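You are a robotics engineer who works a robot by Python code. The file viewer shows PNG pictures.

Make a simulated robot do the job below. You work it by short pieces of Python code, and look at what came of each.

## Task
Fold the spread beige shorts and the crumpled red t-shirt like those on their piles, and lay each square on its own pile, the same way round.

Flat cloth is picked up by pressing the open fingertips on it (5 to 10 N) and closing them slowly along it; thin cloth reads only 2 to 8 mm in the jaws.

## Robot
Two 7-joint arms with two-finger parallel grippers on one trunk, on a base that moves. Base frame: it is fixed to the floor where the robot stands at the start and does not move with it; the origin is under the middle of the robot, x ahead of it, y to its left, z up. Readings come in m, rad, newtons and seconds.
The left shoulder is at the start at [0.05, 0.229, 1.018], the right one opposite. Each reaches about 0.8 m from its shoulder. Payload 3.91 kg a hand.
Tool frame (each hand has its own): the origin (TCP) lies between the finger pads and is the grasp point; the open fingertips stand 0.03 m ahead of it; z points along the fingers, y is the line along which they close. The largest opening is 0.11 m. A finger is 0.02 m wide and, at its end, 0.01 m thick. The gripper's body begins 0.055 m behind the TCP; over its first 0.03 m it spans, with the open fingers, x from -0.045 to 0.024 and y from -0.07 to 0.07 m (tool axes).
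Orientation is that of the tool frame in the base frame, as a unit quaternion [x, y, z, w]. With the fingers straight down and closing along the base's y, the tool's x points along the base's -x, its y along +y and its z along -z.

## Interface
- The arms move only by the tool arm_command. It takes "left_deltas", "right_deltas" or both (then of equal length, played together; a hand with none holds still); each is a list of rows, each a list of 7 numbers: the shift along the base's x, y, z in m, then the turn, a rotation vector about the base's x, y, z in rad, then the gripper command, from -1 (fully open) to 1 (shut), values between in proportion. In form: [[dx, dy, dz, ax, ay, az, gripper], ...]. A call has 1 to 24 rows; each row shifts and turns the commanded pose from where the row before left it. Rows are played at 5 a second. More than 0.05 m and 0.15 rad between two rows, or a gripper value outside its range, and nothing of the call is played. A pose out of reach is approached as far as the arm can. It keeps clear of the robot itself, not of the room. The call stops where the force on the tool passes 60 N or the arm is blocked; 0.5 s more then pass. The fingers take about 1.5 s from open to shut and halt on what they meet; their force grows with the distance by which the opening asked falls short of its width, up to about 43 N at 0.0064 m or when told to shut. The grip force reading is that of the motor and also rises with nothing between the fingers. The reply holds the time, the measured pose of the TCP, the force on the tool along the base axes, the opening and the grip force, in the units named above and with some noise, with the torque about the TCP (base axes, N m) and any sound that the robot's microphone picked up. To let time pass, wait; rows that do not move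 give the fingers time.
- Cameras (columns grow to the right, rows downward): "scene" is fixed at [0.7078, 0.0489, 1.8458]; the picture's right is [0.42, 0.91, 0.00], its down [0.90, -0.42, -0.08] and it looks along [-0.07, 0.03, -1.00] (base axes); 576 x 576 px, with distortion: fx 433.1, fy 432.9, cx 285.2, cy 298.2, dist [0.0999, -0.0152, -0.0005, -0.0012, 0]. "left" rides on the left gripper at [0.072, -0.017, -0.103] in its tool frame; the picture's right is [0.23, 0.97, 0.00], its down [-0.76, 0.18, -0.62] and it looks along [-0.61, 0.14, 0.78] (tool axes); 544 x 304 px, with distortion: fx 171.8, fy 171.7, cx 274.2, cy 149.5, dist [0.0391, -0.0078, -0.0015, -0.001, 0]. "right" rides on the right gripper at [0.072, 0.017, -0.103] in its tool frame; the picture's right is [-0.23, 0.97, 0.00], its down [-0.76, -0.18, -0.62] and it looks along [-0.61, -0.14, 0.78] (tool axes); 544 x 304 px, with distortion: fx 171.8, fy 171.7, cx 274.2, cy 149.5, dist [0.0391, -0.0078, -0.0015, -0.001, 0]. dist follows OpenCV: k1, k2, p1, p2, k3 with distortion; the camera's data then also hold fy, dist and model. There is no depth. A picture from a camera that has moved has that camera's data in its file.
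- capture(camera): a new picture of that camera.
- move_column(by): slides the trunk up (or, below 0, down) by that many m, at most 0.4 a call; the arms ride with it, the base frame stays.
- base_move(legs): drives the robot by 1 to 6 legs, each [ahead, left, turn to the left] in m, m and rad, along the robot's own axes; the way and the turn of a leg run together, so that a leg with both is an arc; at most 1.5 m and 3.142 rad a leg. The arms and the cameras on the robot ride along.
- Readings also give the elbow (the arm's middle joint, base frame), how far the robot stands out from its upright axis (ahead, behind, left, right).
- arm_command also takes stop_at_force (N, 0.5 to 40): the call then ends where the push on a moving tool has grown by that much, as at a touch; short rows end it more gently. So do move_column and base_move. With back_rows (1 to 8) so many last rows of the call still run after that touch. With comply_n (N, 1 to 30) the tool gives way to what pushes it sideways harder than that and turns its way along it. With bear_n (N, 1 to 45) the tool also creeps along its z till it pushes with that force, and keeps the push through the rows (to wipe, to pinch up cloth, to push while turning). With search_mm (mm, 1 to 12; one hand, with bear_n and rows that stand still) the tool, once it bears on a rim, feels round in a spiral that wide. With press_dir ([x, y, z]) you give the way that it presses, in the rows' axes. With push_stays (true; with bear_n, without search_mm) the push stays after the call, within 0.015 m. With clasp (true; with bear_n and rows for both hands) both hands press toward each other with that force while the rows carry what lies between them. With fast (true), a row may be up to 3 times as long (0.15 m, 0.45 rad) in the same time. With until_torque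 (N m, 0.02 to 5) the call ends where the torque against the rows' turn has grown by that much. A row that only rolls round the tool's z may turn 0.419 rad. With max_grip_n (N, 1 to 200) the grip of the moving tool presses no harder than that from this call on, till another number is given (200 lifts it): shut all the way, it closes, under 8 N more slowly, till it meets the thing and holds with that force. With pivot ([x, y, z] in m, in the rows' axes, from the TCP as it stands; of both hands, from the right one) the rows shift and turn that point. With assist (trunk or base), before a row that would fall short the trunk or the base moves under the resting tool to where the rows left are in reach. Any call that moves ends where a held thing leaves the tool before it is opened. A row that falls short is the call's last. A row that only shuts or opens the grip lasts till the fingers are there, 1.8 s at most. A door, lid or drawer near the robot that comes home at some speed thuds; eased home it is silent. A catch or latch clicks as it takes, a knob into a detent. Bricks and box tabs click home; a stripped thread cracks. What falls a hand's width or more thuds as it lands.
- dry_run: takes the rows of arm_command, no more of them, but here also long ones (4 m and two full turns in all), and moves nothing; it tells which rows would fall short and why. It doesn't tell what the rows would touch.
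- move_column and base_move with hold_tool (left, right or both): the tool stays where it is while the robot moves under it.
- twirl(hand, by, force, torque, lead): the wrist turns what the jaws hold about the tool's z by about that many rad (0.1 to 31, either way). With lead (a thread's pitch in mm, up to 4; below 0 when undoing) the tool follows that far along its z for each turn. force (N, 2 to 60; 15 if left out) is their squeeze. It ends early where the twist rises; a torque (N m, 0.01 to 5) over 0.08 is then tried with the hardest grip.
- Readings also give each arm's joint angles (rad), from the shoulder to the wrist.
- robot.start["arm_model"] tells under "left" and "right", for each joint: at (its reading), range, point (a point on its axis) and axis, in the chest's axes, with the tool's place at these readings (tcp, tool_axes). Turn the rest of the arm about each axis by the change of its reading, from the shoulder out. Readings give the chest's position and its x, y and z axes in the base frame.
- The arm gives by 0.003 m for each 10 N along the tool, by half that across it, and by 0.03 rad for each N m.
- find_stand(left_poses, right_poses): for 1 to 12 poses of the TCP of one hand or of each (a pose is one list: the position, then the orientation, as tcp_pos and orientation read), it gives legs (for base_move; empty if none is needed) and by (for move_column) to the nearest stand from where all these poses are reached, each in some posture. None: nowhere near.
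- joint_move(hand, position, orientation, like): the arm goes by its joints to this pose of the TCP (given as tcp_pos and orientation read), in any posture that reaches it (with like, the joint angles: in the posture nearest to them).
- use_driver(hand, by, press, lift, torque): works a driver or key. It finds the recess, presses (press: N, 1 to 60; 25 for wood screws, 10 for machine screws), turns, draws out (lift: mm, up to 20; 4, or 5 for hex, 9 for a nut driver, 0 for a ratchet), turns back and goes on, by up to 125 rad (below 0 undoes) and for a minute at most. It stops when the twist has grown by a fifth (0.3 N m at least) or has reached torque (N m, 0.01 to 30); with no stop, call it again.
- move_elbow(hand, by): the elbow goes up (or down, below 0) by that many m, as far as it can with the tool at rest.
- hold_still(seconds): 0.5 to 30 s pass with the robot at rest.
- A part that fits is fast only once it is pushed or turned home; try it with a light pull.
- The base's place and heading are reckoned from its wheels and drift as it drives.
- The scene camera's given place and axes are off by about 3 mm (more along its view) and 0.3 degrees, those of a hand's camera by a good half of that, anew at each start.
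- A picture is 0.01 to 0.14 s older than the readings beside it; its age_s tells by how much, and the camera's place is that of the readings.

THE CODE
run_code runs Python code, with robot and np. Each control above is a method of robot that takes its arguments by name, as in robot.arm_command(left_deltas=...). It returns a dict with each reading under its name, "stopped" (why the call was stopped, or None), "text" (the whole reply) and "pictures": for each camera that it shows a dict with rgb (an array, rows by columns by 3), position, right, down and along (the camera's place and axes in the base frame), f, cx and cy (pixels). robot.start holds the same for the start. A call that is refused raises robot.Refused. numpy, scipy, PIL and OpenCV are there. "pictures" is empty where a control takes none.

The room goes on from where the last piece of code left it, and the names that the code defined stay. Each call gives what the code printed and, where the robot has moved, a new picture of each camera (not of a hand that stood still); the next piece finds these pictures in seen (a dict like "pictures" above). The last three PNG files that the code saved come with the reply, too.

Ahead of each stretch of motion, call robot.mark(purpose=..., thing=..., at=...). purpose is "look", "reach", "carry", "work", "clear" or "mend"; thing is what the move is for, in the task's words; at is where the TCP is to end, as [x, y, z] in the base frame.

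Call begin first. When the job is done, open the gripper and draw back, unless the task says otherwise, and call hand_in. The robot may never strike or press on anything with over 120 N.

Request:
begin()

```text
The code runs in /workdir/runs/start0.
time: 0.0
left_tcp_pos: [0.3634, 0.3056, 1.1105]
left_orientation: [0.002, 1.0, 0.001, 0.003]
left_force: [0.0, 0.0, 0.0]
left_torque: [0.0, 0.0, 0.0]
left_width: 0.11
left_finger_force: 0.1
left_joint angles: [-0.175, 2.332, 0.63, 1.721, 2.377, -1.742, 0.541]
left_elbow: [0.105, 0.4449, 1.234]
right_tcp_pos: [0.4168, -0.0365, 1.1344]
right_orientation: [0.002, 1.0, 0.001, 0.001]
right_force: [0.0, 0.0, 0.0]
right_torque: [0.0, 0.0, 0.0]
right_width: 0.11
right_finger_force: 0.2
right_joint angles: [2.545, 0.178, -2.019, 1.271, -0.614, 1.703, -2.21]
right_elbow: [0.2308, -0.266, 1.2677]
trunk travel left (down, up): [-0.238, 0.265]
robot x, y, heading: [-0.0008, -0.0007, 0.0]
stands out: [0.46, 0.3, 0.52, 0.34]
chest position: [0.0001, -0.0001, 1.0178]
chest axes: [[1.0, 0.0, 0.0], [0.0, 1.0, 0.0], [0.0, 0.0, 1.0]]
at 0 s; pictures: scene, right, left
```

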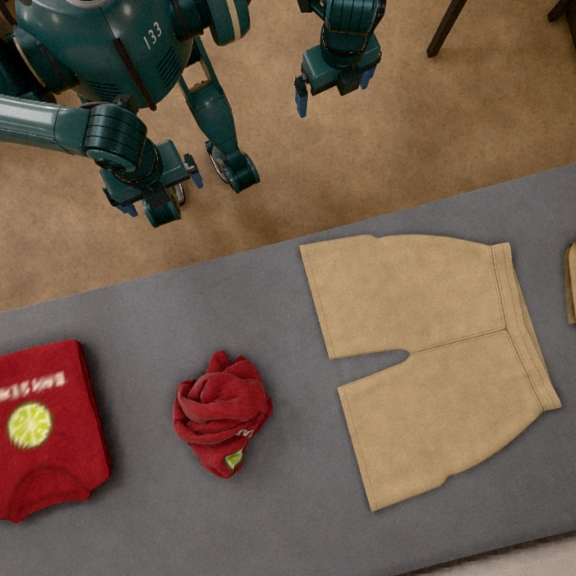

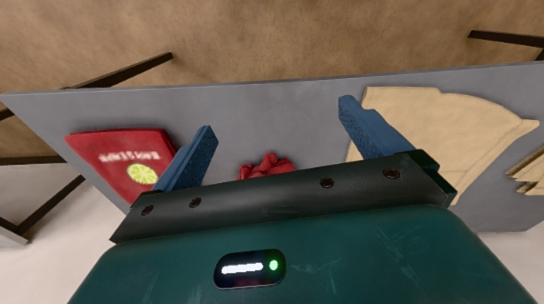

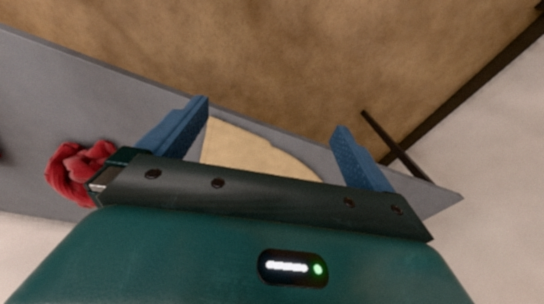

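```python
import cv2, json
from PIL import Image
s=robot.start
print({k:(v if k not in('pictures','text') else '...') for k,v in s.items()})
for c,p in s['pictures'].items():
    print(c,{k:v for k,v in p.items() if k!='rgb'})
    Image.fromarray(p['rgb']).resize((p['rgb'].shape[1]*(2 if c=='scene' else 3),p['rgb'].shape[0]*(2 if c=='scene' else 3)),Image.BICUBIC).save(c+'_up.png')
print([m for m in dir(robot) if not m.startswith('_')])
```

```text
{'stopped': None, 'text': '...', 'time': 0.0, 'left_tcp_pos': [0.3634, 0.3056, 1.1105], 'left_orientation': [0.002, 1.0, 0.001, 0.003], 'left_force': [0.0, 0.0, 0.0], 'left_torque': [0.0, 0.0, 0.0], 'left_width': 0.11, 'left_finger_force': 0.1, 'left_joint angles': [-0.175, 2.332, 0.63, 1.721, 2.377, -1.742, 0.541], 'left_elbow': [0.105, 0.4449, 1.234], 'right_tcp_pos': [0.4168, -0.0365, 1.1344], 'right_orientation': [0.002, 1.0, 0.001, 0.001], 'right_force': [0.0, 0.0, 0.0], 'right_torque': [0.0, 0.0, 0.0], 'right_width': 0.11, 'right_finger_force': 0.2, 'right_joint angles': [2.545, 0.178, -2.019, 1.271, -0.614, 1.703, -2.21], 'right_elbow': [0.2308, -0.266, 1.2677], 'trunk travel left (down, up)': [-0.238, 0.265], 'robot x, y, heading': [-0.0008, -0.0007, 0.0], 'stands out': [0.46, 0.3, 0.52, 0.34], 'chest position': [0.0001, -0.0001, 1.0178], 'chest axes': [[1.0, 0.0, 0.0], [0.0, 1.0, 0.0], [0.0, 0.0, 1.0]], 'pictures': '...', 'arm_model': {'left': {'at': [-0.17541, 2.33159, 0.63024, 1.72072, 2.37627, -1.74271, 0.54035], 'range': [[-1.15192, 2.96706], [-0.40143, 2.56563], [-2.56563, 2.56563], [0.03491, 2.51327], [-2.86234, 2.86234], [-2.00713, 2.00713], [-3.00197, 3.00197]], 'point': [[0.05, 0.1646, 0.0], [0.05, 0.229, 0.0], [0.0612, 0.2964, 0.0631], [0.1047, 0.4454, 0.216], [0.1905, 0.4096, 0.2471], [0.3623, 0.3055, 0.2828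], [0.3626, 0.3056, 0.2278]], 'axis': [[0.0, -1.0, 0.0], [0.9847, 0.0, -0.1745], [-0.1203, -0.7243, -0.6789], [0.4782, 0.557, -0.679], [-0.8422, 0.5099, -0.1749], [-0.5173, -0.8558, -0.0042], [-0.0056, -0.0015, 1.0]], 'slides': [False, False, False, False, False, False, False], 'tcp': [0.3634, 0.3058, 0.0928], 'tool_axes': [[-1.0, 0.0034, -0.0056], [0.0034, 1.0, 0.0016], [0.0056, 0.0015, -1.0]]}, 'right': {'at': [2.54417, 0.17872, -2.0197, 1.26973, -0.61366, 1.70274, -2.20906], 'range': [[-1.15192, 2.96706], [-0.40143, 2.56563], [-2.56563, 2.56563], [0.03491, 2.51327], [-2.86234, 2.86234], [-2.00713, 2.00713], [-3.00197, 3.00197]], 'point': [[0.05, -0.1646, 0.0], [0.05, -0.229, 0.0], [0.1015, -0.2455, 0.0757], [0.2306, -0.2664, 0.25], [0.2954, -0.1988, 0.2791], [0.4164, -0.0369, 0.3065], [0.4165, -0.0367, 0.2516]], 'axis': [[0.0, -1.0, 0.0], [0.8268, 0.0, -0.5625], [0.5536, -0.1779, 0.8136], [-0.7014, 0.4271, 0.5706], [0.5929, 0.794, 0.1345], [-0.8012, 0.5983, -0.0001], [0.0019, 0.0024, -1.0]], 'slides': [False, False, False, False, False, False, False], 'tcp': [0.4167, -0.0364, 0.1166], 'tool_axes': [[-1.0, 0.0031, -0.0019], [0.0031, 1.0, 0.0024], [0.0019, 0.0024, -1.0]]}}}
scene {'position': array([0.7078, 0.0489, 1.8458]), 'right': array([0.4224, 0.9064, 0.    ]), 'down': array([ 0.9036, -0.4211, -0.0781]), 'along': array([-0.0708,  0.033 , -0.9969]), 'f': 433.1, 'cx': 285.2, 'cy': 298.2, 'fy': 432.9, 'dist': array([ 0.0999, -0.0152, -0.0005, -0.0012,  0.    ]), 'model': 'radial', 'age_s': 0.02}
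right {'position': array([ 0.3438, -0.02  ,  1.2379]), 'right': array([0.2309, 0.9729, 0.0032]), 'down': array([ 0.7594, -0.1822,  0.6246]), 'along': array([ 0.6083, -0.1418, -0.781 ]), 'f': 171.8, 'cx': 274.2, 'cy': 149.5, 'fy': 171.7, 'dist': array([ 0.0391, -0.0078, -0.0015, -0.001 ,  0.    ]), 'model': 'radial', 'age_s': 0.026}
left {'position': array([0.2904, 0.289 , 1.2139]), 'right': array([-2.232e-01,  9.748e-01,  3.000e-04]), 'down': array([0.7585, 0.1735, 0.6281]), 'along': array([ 0.6122,  0.1404, -0.7781]), 'f': 171.8, 'cx': 274.2, 'cy': 149.5, 'fy': 171.7, 'dist': array([ 0.0391, -0.0078, -0.0015, -0.001 ,  0.    ]), 'model': 'radial', 'age_s': 0.044}
['Refused', 'start']
at 0 s; pictures: scene_up.png, right_up.png, left_up.png
```

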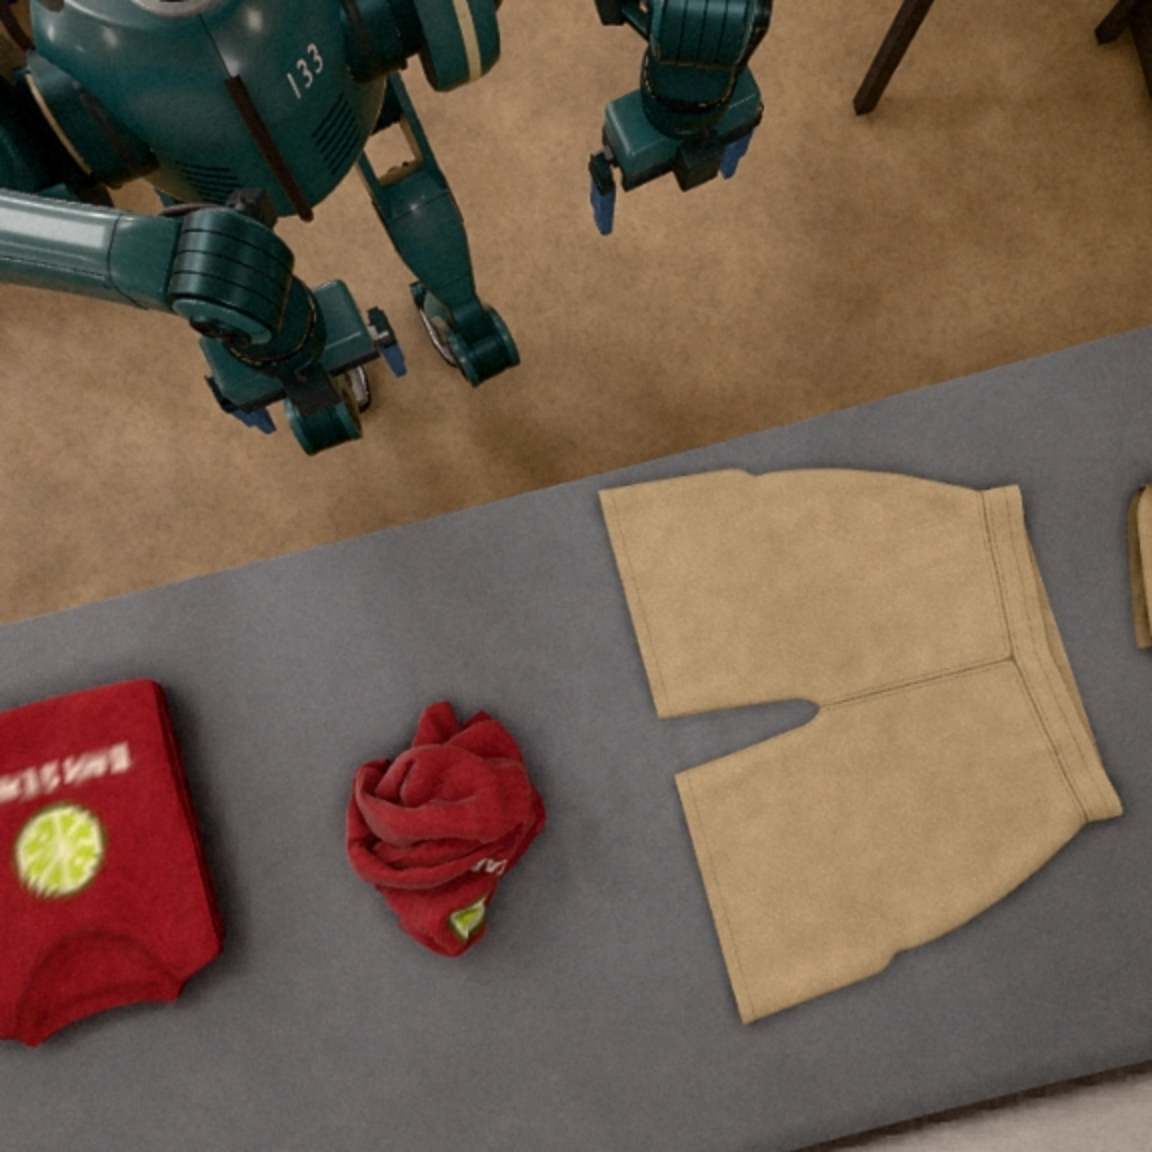

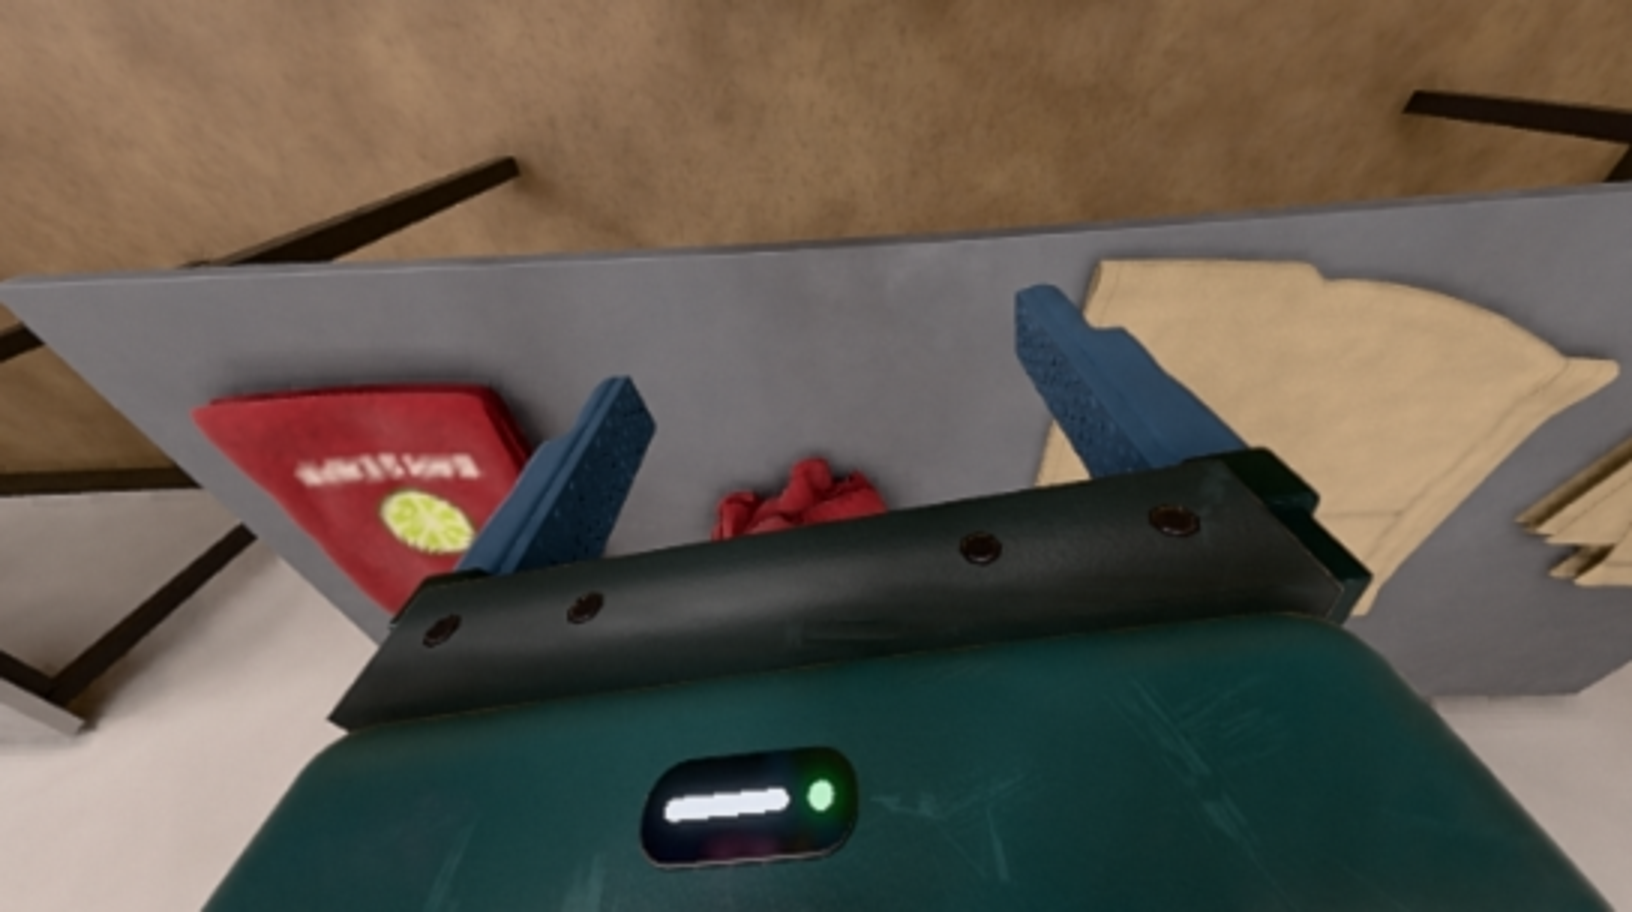

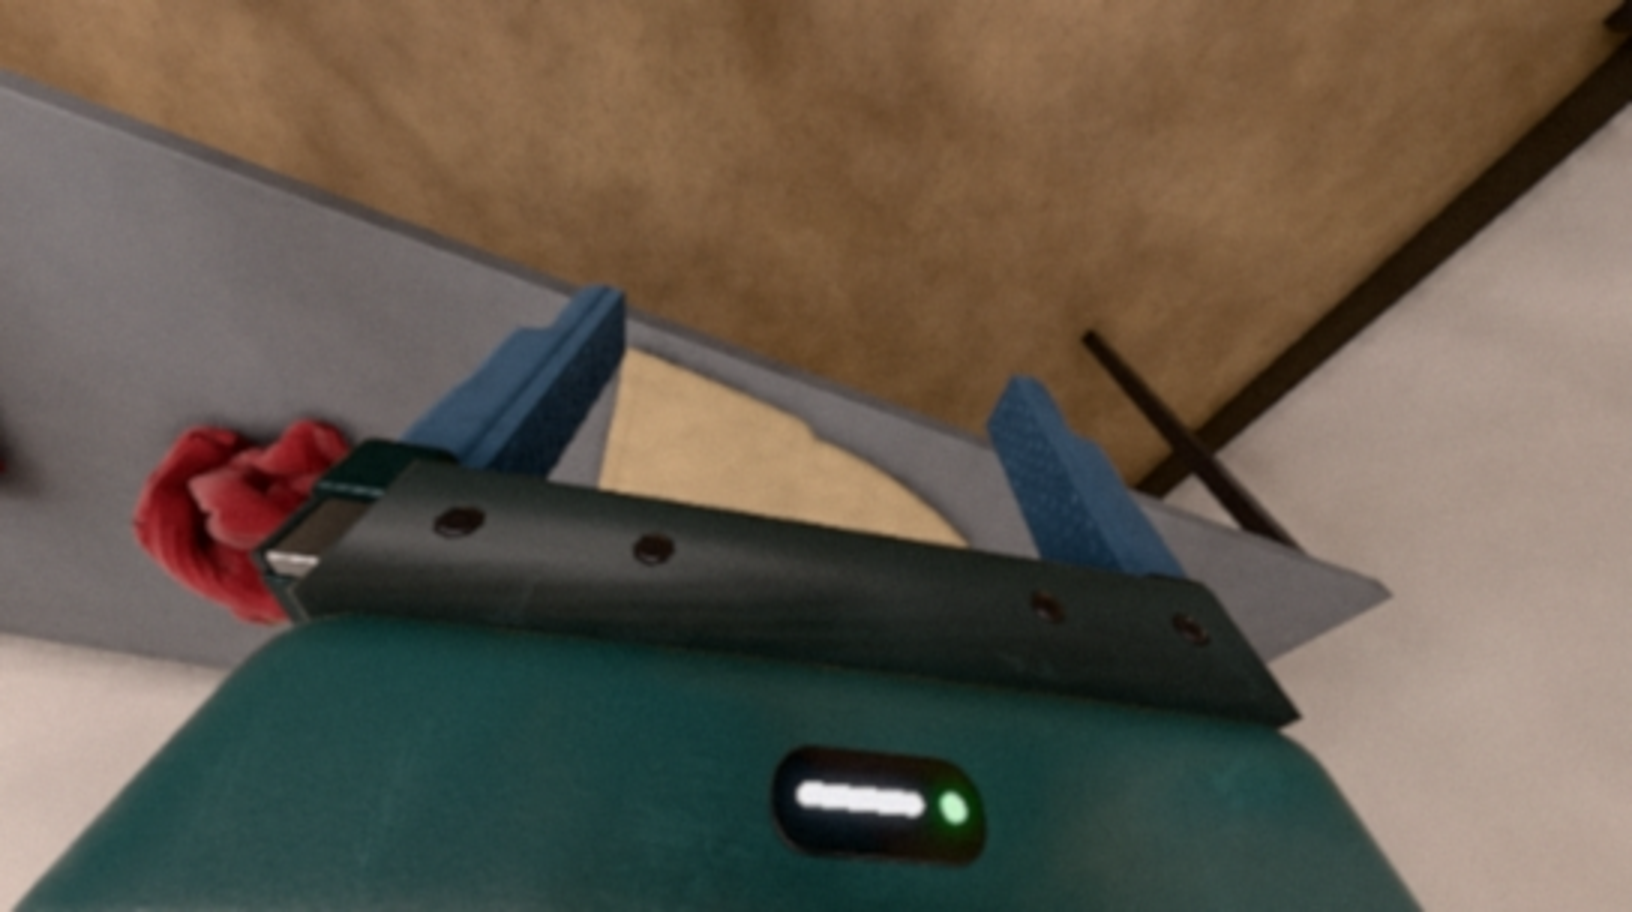

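```python
from scipy.spatial.transform import Rotation as Rot
def K(p): return np.array([[p['f'],0,p['cx']],[0,p.get('fy',p['f']),p['cy']],[0,0,1.]])
def Rm(p): return np.stack([p['right'],p['down'],p['along']],1)
def ray(p,uv):
    uv=np.asarray(uv,float).reshape(-1,1,2)
    n=cv2.undistortPointsIter(uv,K(p),np.asarray(p['dist'],float),None,None,(3,50,1e-9)).reshape(-1,2) if hasattr(cv2,'undistortPointsIter') else cv2.undistortPoints(uv,K(p),np.asarray(p['dist'],float)).reshape(-1,2)
    d=np.c_[n,np.ones(len(n))]@Rm(p).T
    return d/np.linalg.norm(d,axis=1)[:,None]
def onz(p,uv,z):
    d=ray(p,uv); t=(z-p['position'][2])/d[:,2]
    return (p['position']+d*t[:,None]).squeeze()
def proj(p,X):
    X=np.asarray(X,float).reshape(-1,3)
    c=(X-p['position'])@Rm(p)
    x=c[:,0]/c[:,2];y=c[:,1]/c[:,2]; k1,k2,p1,p2,k3=p['dist']
    r2=x*x+y*y; rad=1+k1*r2+k2*r2*r2+k3*r2**3
    xd=x*rad+2*p1*x*y+p2*(r2+2*x*x); yd=y*rad+p1*(r2+2*y*y)+2*p2*x*y
    out=np.c_[p['f']*xd+p['cx'],p.get('fy',p['f'])*yd+p['cy']]
    out[(c[:,2]<=0.01)|(r2>5.5)]=-1e4
    return out
def tri(obs):
    A=np.zeros((3,3));b=np.zeros(3)
    for p,uv in obs:
        d=ray(p,uv)[0];M=np.eye(3)-np.outer(d,d);A+=M;b+=M@p['position']
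    X=np.linalg.solve(A,b)
    return X,[np.round(proj(p,X)[0]-uv,1) for p,uv in obs]
P0=robot.start['pictures']
S,R_,L_=P0['scene'],P0['right'],P0['left']
u=lambda x,y,k:((x+.5)/k-.5,(y+.5)/k-.5)
print(tri([(S,u(599,492,2)),(R_,u(1100,262,3)),(L_,u(628,349,3))]))
print(tri([(S,u(1019,486,2)),(R_,u(1617,364,3))]))
print(tri([(S,u(755,476,2)),(R_,u(1325,281,3)),(L_,u(817,439,3))]))
print(tri([(S,u(1123,814,2)),(R_,u(1368,612,3))]))
print('lemon',tri([(S,u(59,850,2)),(R_,u(428,521,3))]))
print('pile corner',tri([(S,u(155,682,2)),(R_,u(482,389,3))]))
```

```text
(array([0.53657457, 0.16884023, 0.81044228]), [array([1., 1.]), array([ 1. , -1.3]), array([-1.5, -0.4])])
(array([0.73959285, 0.61178683, 0.82113079]), [array([-0.3,  0.6]), array([ 0.8, -0.3])])
(array([0.59786124, 0.34855585, 0.80949348]), [array([1.3, 0.5]), array([ 1.2, -1.5]), array([-1.4, -0. ])])
(array([1.11710416, 0.54704315, 0.818381  ]), [array([ 1.5, -1.8]), array([-1.7,  0.3])])
lemon (array([ 0.65418692, -0.54361633,  0.83453776]), [array([2.1, 0.2]), array([-1.5,  0. ])])
pile corner (array([ 0.52361917, -0.39018759,  0.82136599]), [array([1.1, 0.2]), array([-1. , -0.1])])
at 0 s; pictures: none, as the robot has not moved
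```

```python
from PIL import ImageDraw
def ortho(p,z,x0,x1,y0,y1,res=0.002,grid=0.1,name=None,marks=None,T=None,gain=1.0):
    # image: up = +x, left = +y ; T: optional frame (ang,origin)
    xs=np.arange(x1,x0,-res); ys=np.arange(y1,y0,-res)
    X,Y=np.meshgrid(xs,ys,indexing='ij')
    Pn=np.c_[X.ravel(),Y.ravel(),np.full(X.size,z)]
    if T is not None: Pn=T(Pn)
    uv=proj(p,Pn).astype(np.float32).reshape(X.shape+(2,))
    im=cv2.remap(p['rgb'],uv[...,0],uv[...,1],cv2.INTER_CUBIC)
    if gain!=1: im=np.clip(255*(im/255.)**(1/gain),0,255).astype(np.uint8)
    I=Image.fromarray(im); d=ImageDraw.Draw(I,'RGBA')
    if grid:
        for x in np.arange(np.ceil(x0/grid)*grid,x1,grid):
            r=(x1-x)/res; d.line([(0,r),(I.width,r)],fill=(0,255,255,60)); d.text((2,r),'%.2f'%x,fill=(255,255,0,255))
        for y in np.arange(np.ceil(y0/grid)*grid,y1,grid):
            c=(y1-y)/res; d.line([(c,0),(c,I.height)],fill=(0,255,255,60)); d.text((c+2,2),'%.2f'%y,fill=(255,255,0,255))
    if marks is not None:
        for m in marks:
            r=(x1-m[0])/res;c=(y1-m[1])/res; d.ellipse([c-3,r-3,c+3,r+3],outline=(0,255,0,255))
    if name: I.save(name)
    return I
ortho(S,0.812,0.1,1.6,-1.2,1.4,res=0.002,name='o1.png')
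ortho(R_,0.812,0.1,1.6,-1.2,1.4,res=0.002,name='o2.png')
ortho(L_,0.812,0.1,1.6,-1.2,1.4,res=0.002,name='o3.png')
```

```text
at 0 s; pictures: o1.png, o2.png, o3.png
```

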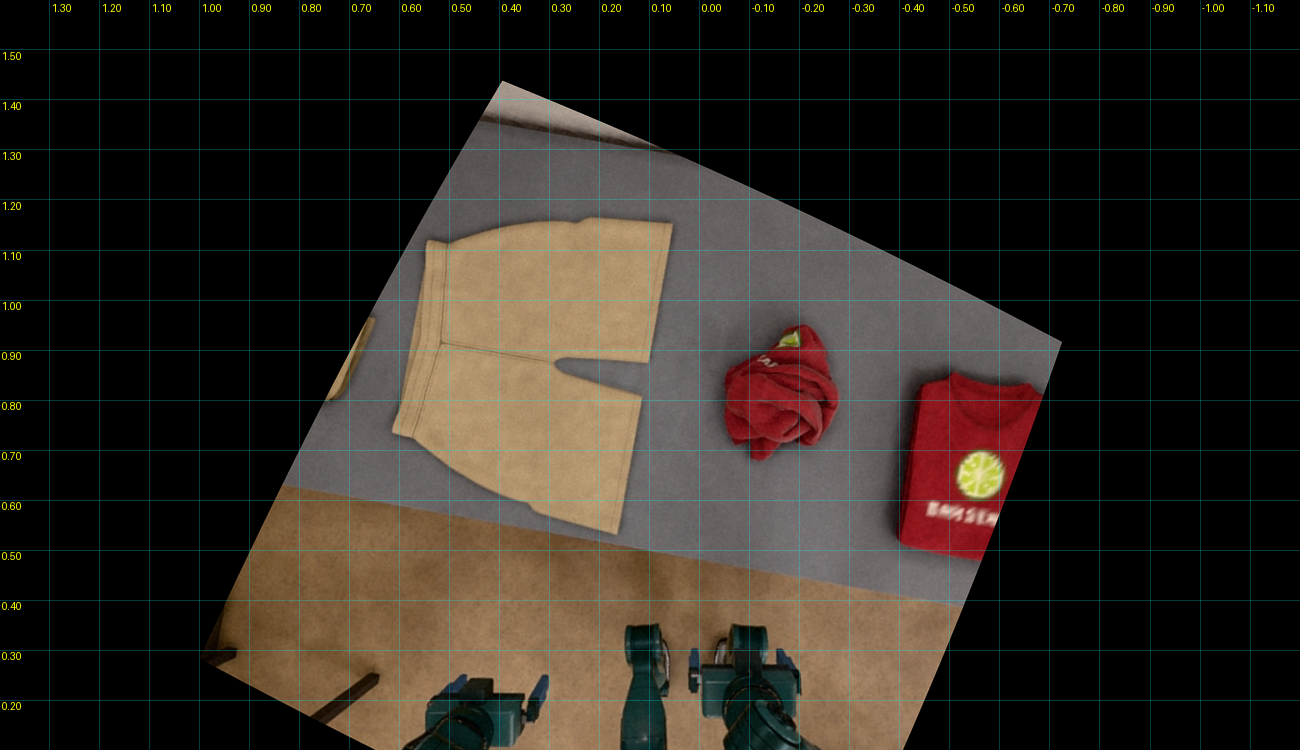

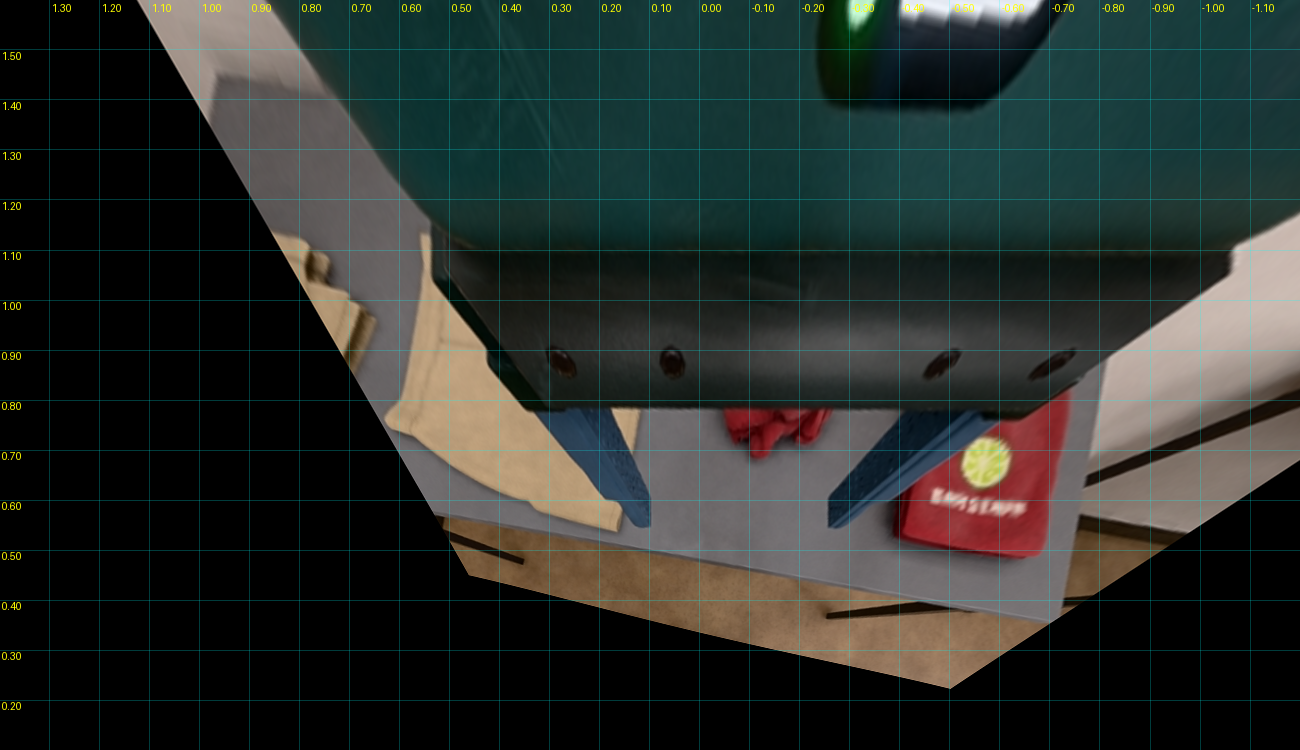

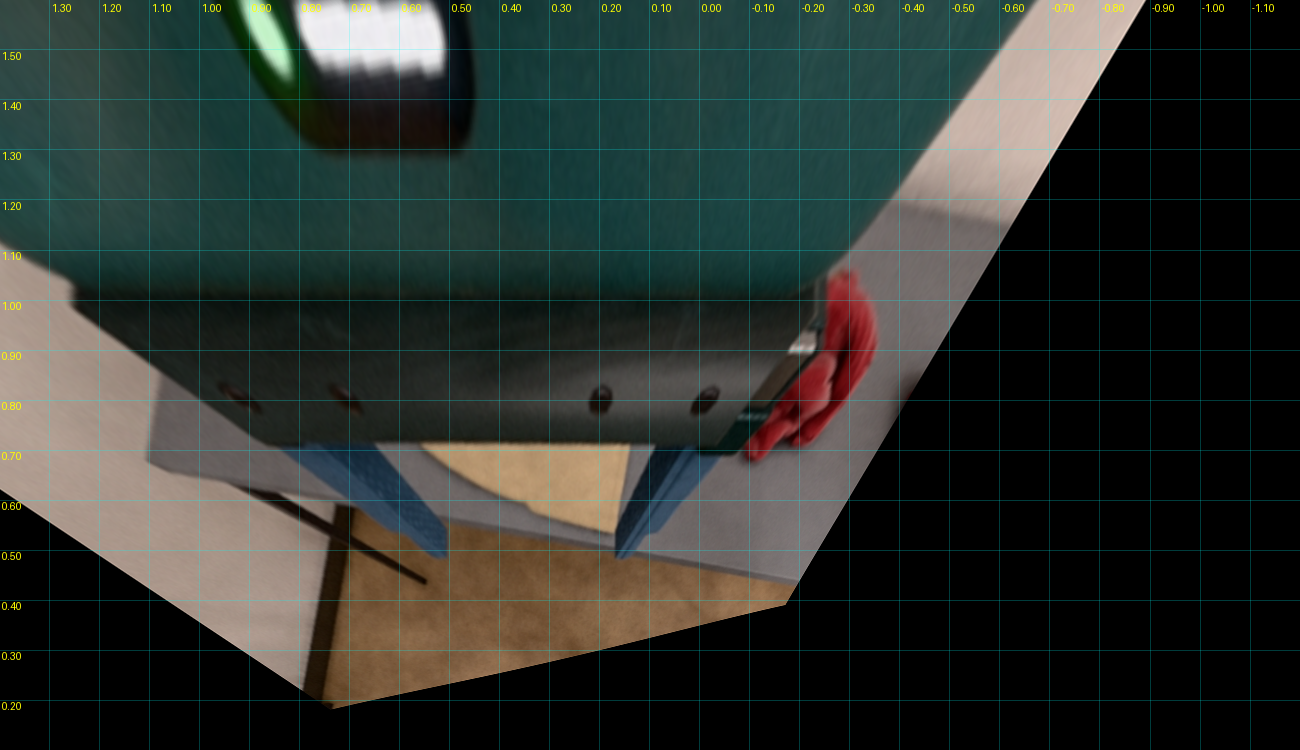

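```python
ZT=0.812
img=S['rgb'].astype(float)
pts=[]
for c in list(range(5,290,5))+list(range(320,572,5)):
    r0=int(313+(163-313)*c/576)
    col=img[r0-10:r0+7,c-1:c+2].mean(1); sat=(col[:,0]-col[:,2])
    g=np.diff(sat); i=np.argmin(g)
    lo=max(i-2,0); w=np.clip(-g[lo:i+3],0,None); rr=r0-10+(np.arange(lo,lo+len(w))*w).sum()/w.sum()+.5
    pts.append((c,rr))
E=onz(S,pts,ZT)
a,b=np.polyfit(E[:,1],E[:,0],1); print(a,b,np.degrees(np.arctan(a)),np.std(E[:,0]-a*E[:,1]-b))
TH=-np.arctan(a)
Rt=Rot.from_euler('z',TH).as_matrix()
def t2b(P): return np.asarray(P,float)@Rt.T
def b2t(P): return np.asarray(P,float)@Rt
print('edge u',b2t(E)[:,0].mean())
for n,(x,y) in dict(hemNo=(599,492),hemNi=(659,717),hemFi=(675,775),hemFo=(744,1023),crotch=(820,707),wN=(1019,486),wF=(1123,814),wC=(1040,652),notchN=(750,474),notchF=(888,962)).items():
    print(n,np.round(b2t(onz(S,u(x,y,2),ZT+.003)),3))
ortho(S,ZT,0.3,1.4,-0.7,1.2,res=0.0015,name='o1.png',T=t2b)
Image.fromarray(np.clip(255*(S['rgb'][:240,:300]/255.)**0.6,0,255).astype(np.uint8)).resize((1200,960),Image.BICUBIC).save('body.png')
for z in (0.8,0.9,1.0,1.1): print(z,onz(S,u(305,218,2),z),onz(S,u(232,78,2),z))
```

```text
0.1799233936163081 0.48112454842157903 10.199722190264955 0.0002980528288012622
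edge u 0.47352108054502073
hemNo [0.496 0.259 0.815]
hemNi [0.774 0.258 0.815]
hemFi [0.843 0.258 0.815]
hemFo [1.124 0.26  0.815]
crotch [0.81  0.443 0.815]
wN [0.618 0.737 0.815]
wF [1.007 0.734 0.815]
wC [0.811 0.703 0.815]
notchN [0.522 0.44  0.815]
notchF [1.1   0.434 0.815]
0.8 [ 0.07636942 -0.01431442  0.8       ] [-0.11246695 -0.02190183  0.8       ]
0.9 [ 0.13674718 -0.00826982  0.9       ] [-0.03403255 -0.01513172  0.9       ]
1.0 [ 0.19712493 -0.00222522  1.        ] [ 0.04440185 -0.00836161  1.        ]
1.1 [0.25750269 0.00381938 1.1       ] [ 0.12283625 -0.00159149  1.1       ]
at 0 s; pictures: o1.png, body.png
```

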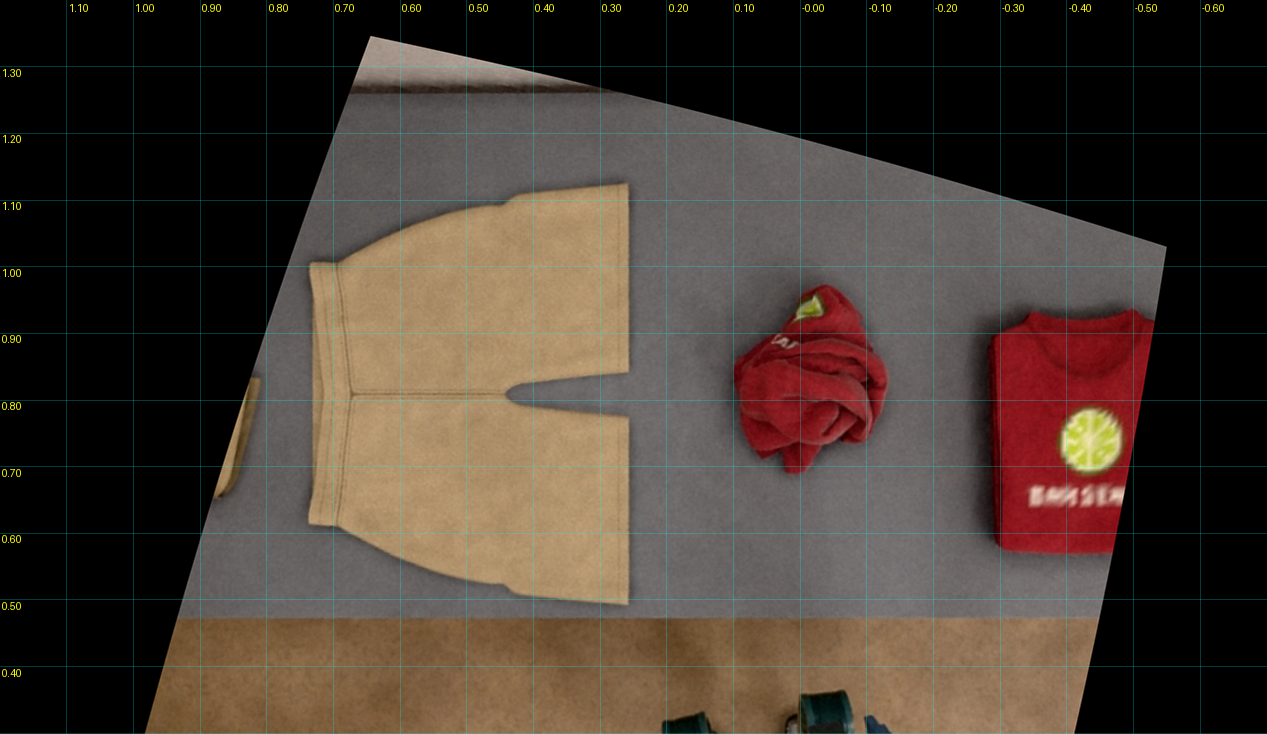

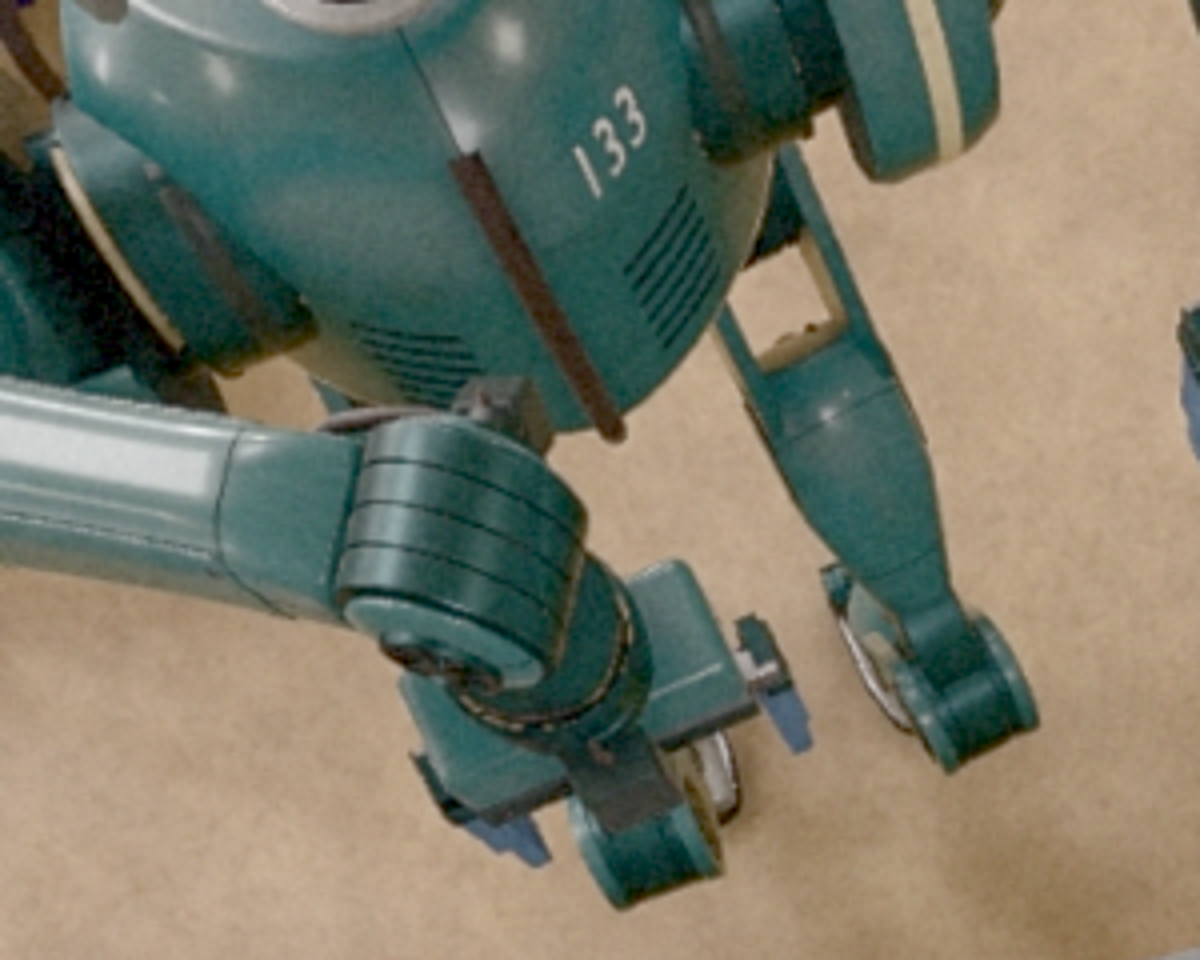

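```python
ST={'r':robot.start}
def upd(r):
    ST['r']=r; return r
def basepose():
    x,y,h=ST['r']['robot x, y, heading']; p=b2t([x,y,0]); return np.array([p[0],p[1],h-TH])
def goto(uu,vv,hh=0.0,**kw):
    x,y,h=ST['r']['robot x, y, heading']
    d=t2b([uu,vv,0])-np.array([x,y,0]); dth=hh+TH-h
    loc=Rot.from_euler('z',-(h+dth/2)).apply(d)/np.sinc(dth/2/np.pi)
    r=upd(robot.base_move(legs=[[float(loc[0]),float(loc[1]),float(dth)]],**kw)); return r
robot.mark(purpose="reach",thing="beige shorts",at=t2b([0.52,0.80,1.11]).tolist())
r=goto(0.17,0.50)
print(r['text']); print(basepose())
```

```text
time: 4.8
left_tcp_pos: [0.666, 0.7029, 1.1107]
left_orientation: [0.09, 0.996, 0.001, 0.003]
left_force: [0.0, 0.2, 0.2]
left_torque: [-0.02, 0.0, 0.0]
left_width: 0.11
left_finger_force: 0.1
left_joint angles: [-0.175, 2.332, 0.63, 1.721, 2.377, -1.742, 0.541]
left_elbow: [0.4361, 0.887, 1.2342]
right_tcp_pos: [0.6577, 0.3567, 1.1343]
right_orientation: [0.091, 0.996, 0.001, 0.001]
right_force: [-0.1, -0.1, 0.1]
right_torque: [0.0, -0.01, -0.01]
right_width: 0.11
right_finger_force: 0.0
right_joint angles: [2.545, 0.178, -2.019, 1.269, -0.614, 1.703, -2.21]
right_elbow: [0.4339, 0.164, 1.268]
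trunk travel left (down, up): [-0.238, 0.265]
robot x, y, heading: [0.2545, 0.4673, -0.182]
stands out: [0.46, 0.3, 0.52, 0.34]
chest position: [0.2538, 0.4669, 1.0179]
chest axes: [[0.984, -0.178, 0.0001], [0.178, 0.984, 0.0003], [-0.0001, -0.0003, 1.0]]
[ 0.16772853  0.50498186 -0.00398126]
at 5 s; pictures: scene, right, left
```

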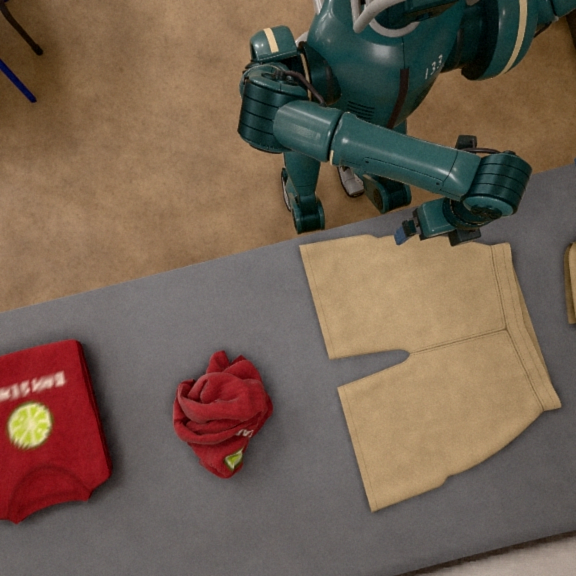

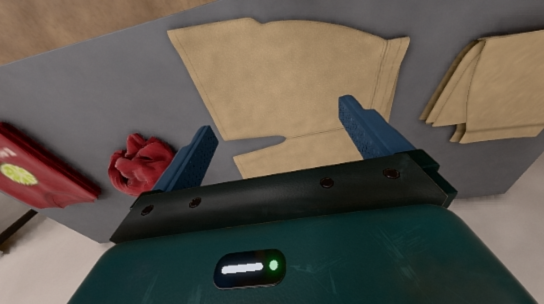

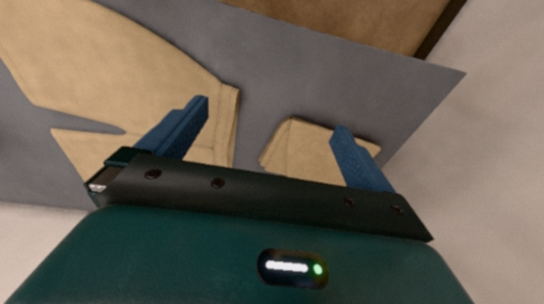

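```python
def cap(c,n=4):
    ps=[robot.capture(camera=c)['pictures'][c] for _ in range(n)]
    p=dict(ps[-1]); p['rgb']=np.mean([q['rgb'] for q in ps],0).round().astype(np.uint8); return p
def crop(p,x0,y0,x1,y1,k,name,gain=1.0):
    im=p['rgb'][y0:y1,x0:x1]
    if gain!=1: im=np.clip(255*(im/255.)**(1/gain),0,255).astype(np.uint8)
    Image.fromarray(im).resize(((x1-x0)*k,(y1-y0)*k),Image.LANCZOS).save(name)
R1=cap('right',6);L1=cap('left',6);S1=cap('scene',4)
crop(R1,400,10,544,170,7,'a.png')
crop(L1,230,90,410,200,6,'b.png')
A=ortho(R1,ZT+0.03,0.5,1.1,0.6,1.3,res=0.001,T=t2b);B=ortho(L1,ZT+0.03,0.5,1.1,0.6,1.3,res=0.001,T=t2b)
Image.fromarray(np.hstack([np.array(A),np.array(B)])).save('c.png')
print(tri([(S,u(305,218,2)),(S,u(305,218,2))]) if 0 else '')
```

```text
at 5 s; pictures: a.png, b.png, c.png
```

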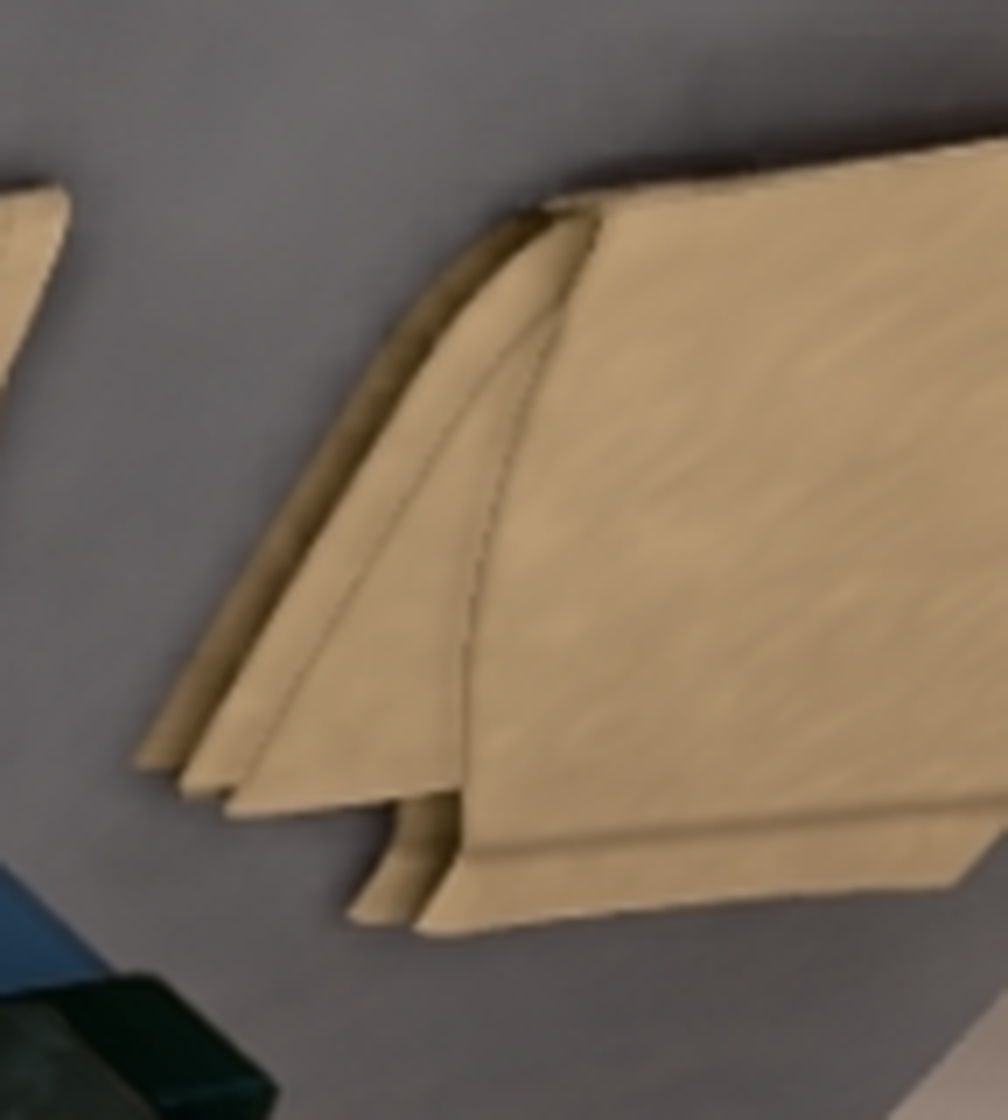

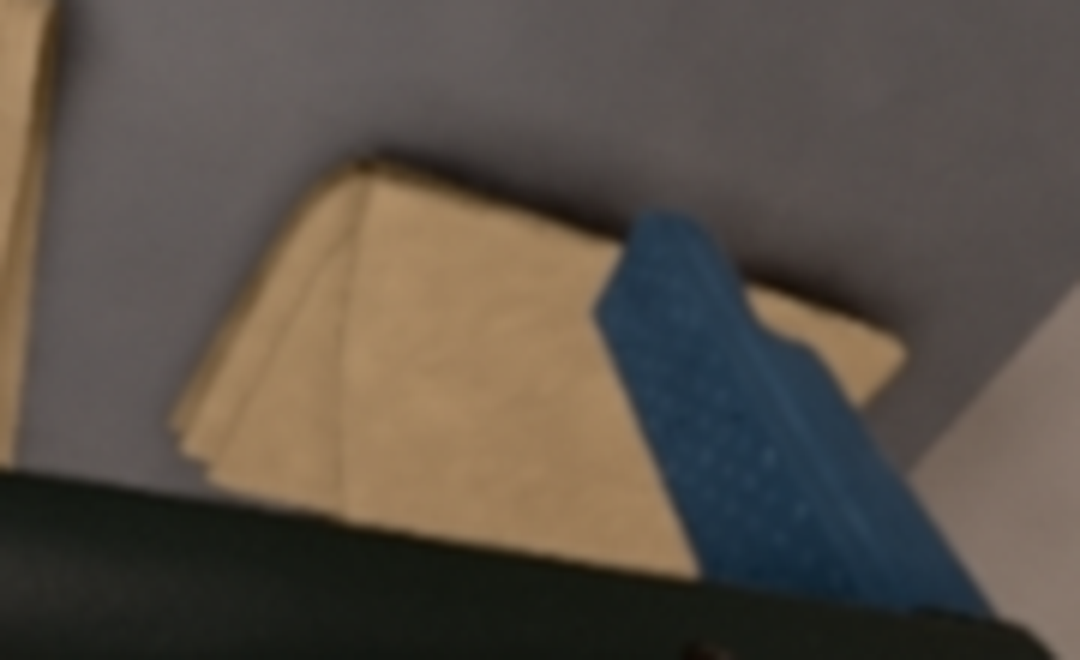

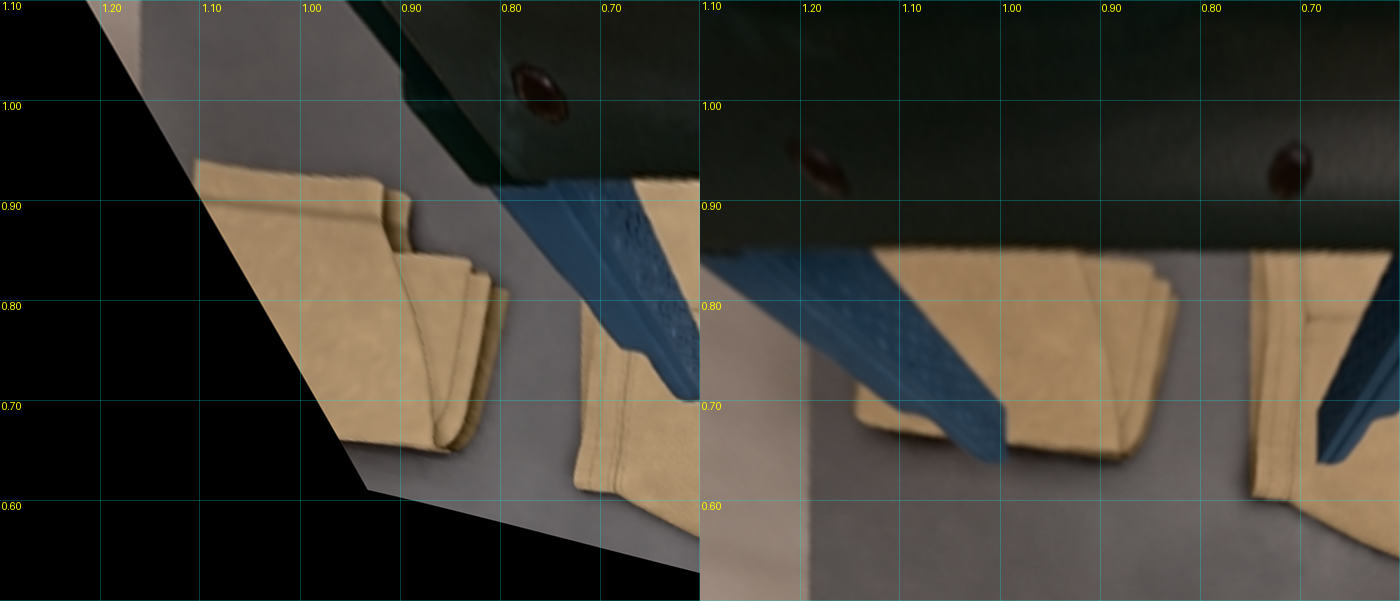

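```python
import time
crop(S1,240,0,520,250,4,'a.png',gain=1.6)
ua=lambda x,y:(400+(x+.5)/7-.5,10+(y+.5)/7-.5)
ub=lambda x,y:(230+(x+.5)/6-.5,90+(y+.5)/6-.5)
for n,o in dict(foldR=[(R1,ua(603,208)),(L1,ub(372,168))],
   hem1=[(R1,ua(226,814)),(L1,ub(208,480))],hem2=[(R1,ua(181,793)),(L1,ub(181,452))],hem3=[(R1,ua(135,766)),(L1,ub(170,425))],
   hem2b=[(R1,ua(181,793)),(R_,u(1530,532,3))],
   waistR=[(R1,ua(416,932)),(R_,u(1575,583,3))],waistRlow=[(R1,ua(347,917)),(R_,u(1549,573,3))],
   spreadW=[(R1,ua(68,190)),(L1,ub(55,-5)),(S,u(1019,486,2))]).items():
    X,e=tri(o); print(n,np.round(b2t(X),3),e)
crop(R_,480,130,544,210,12,'b.png')
```

```text
foldR [0.659 0.885 0.82 ] [array([-0.3, -1.3]), array([-0. ,  1.1])]
hem1 [0.86  0.852 0.817] [array([-0., -0.]), array([0., 0.])]
hem2 [0.847 0.834 0.814] [array([-0.2, -0.3]), array([0. , 0.3])]
hem3 [0.842 0.826 0.798] [array([-0. , -0.1]), array([0. , 0.1])]
hem2b [0.848 0.833 0.817] [array([-0.2,  0.5]), array([ 0.2, -0.4])]
waistR [0.932 0.933 0.829] [array([-0.1,  0.3]), array([ 0.1, -0.2])]
waistRlow [0.932 0.92  0.813] [array([-0.1,  0.3]), array([ 0. , -0.2])]
spreadW [0.619 0.744 0.808] [array([-0.9, -1.4]), array([-0.3,  0.6]), array([1.2, 0.2])]
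at 5 s; pictures: a.png, b.png
```

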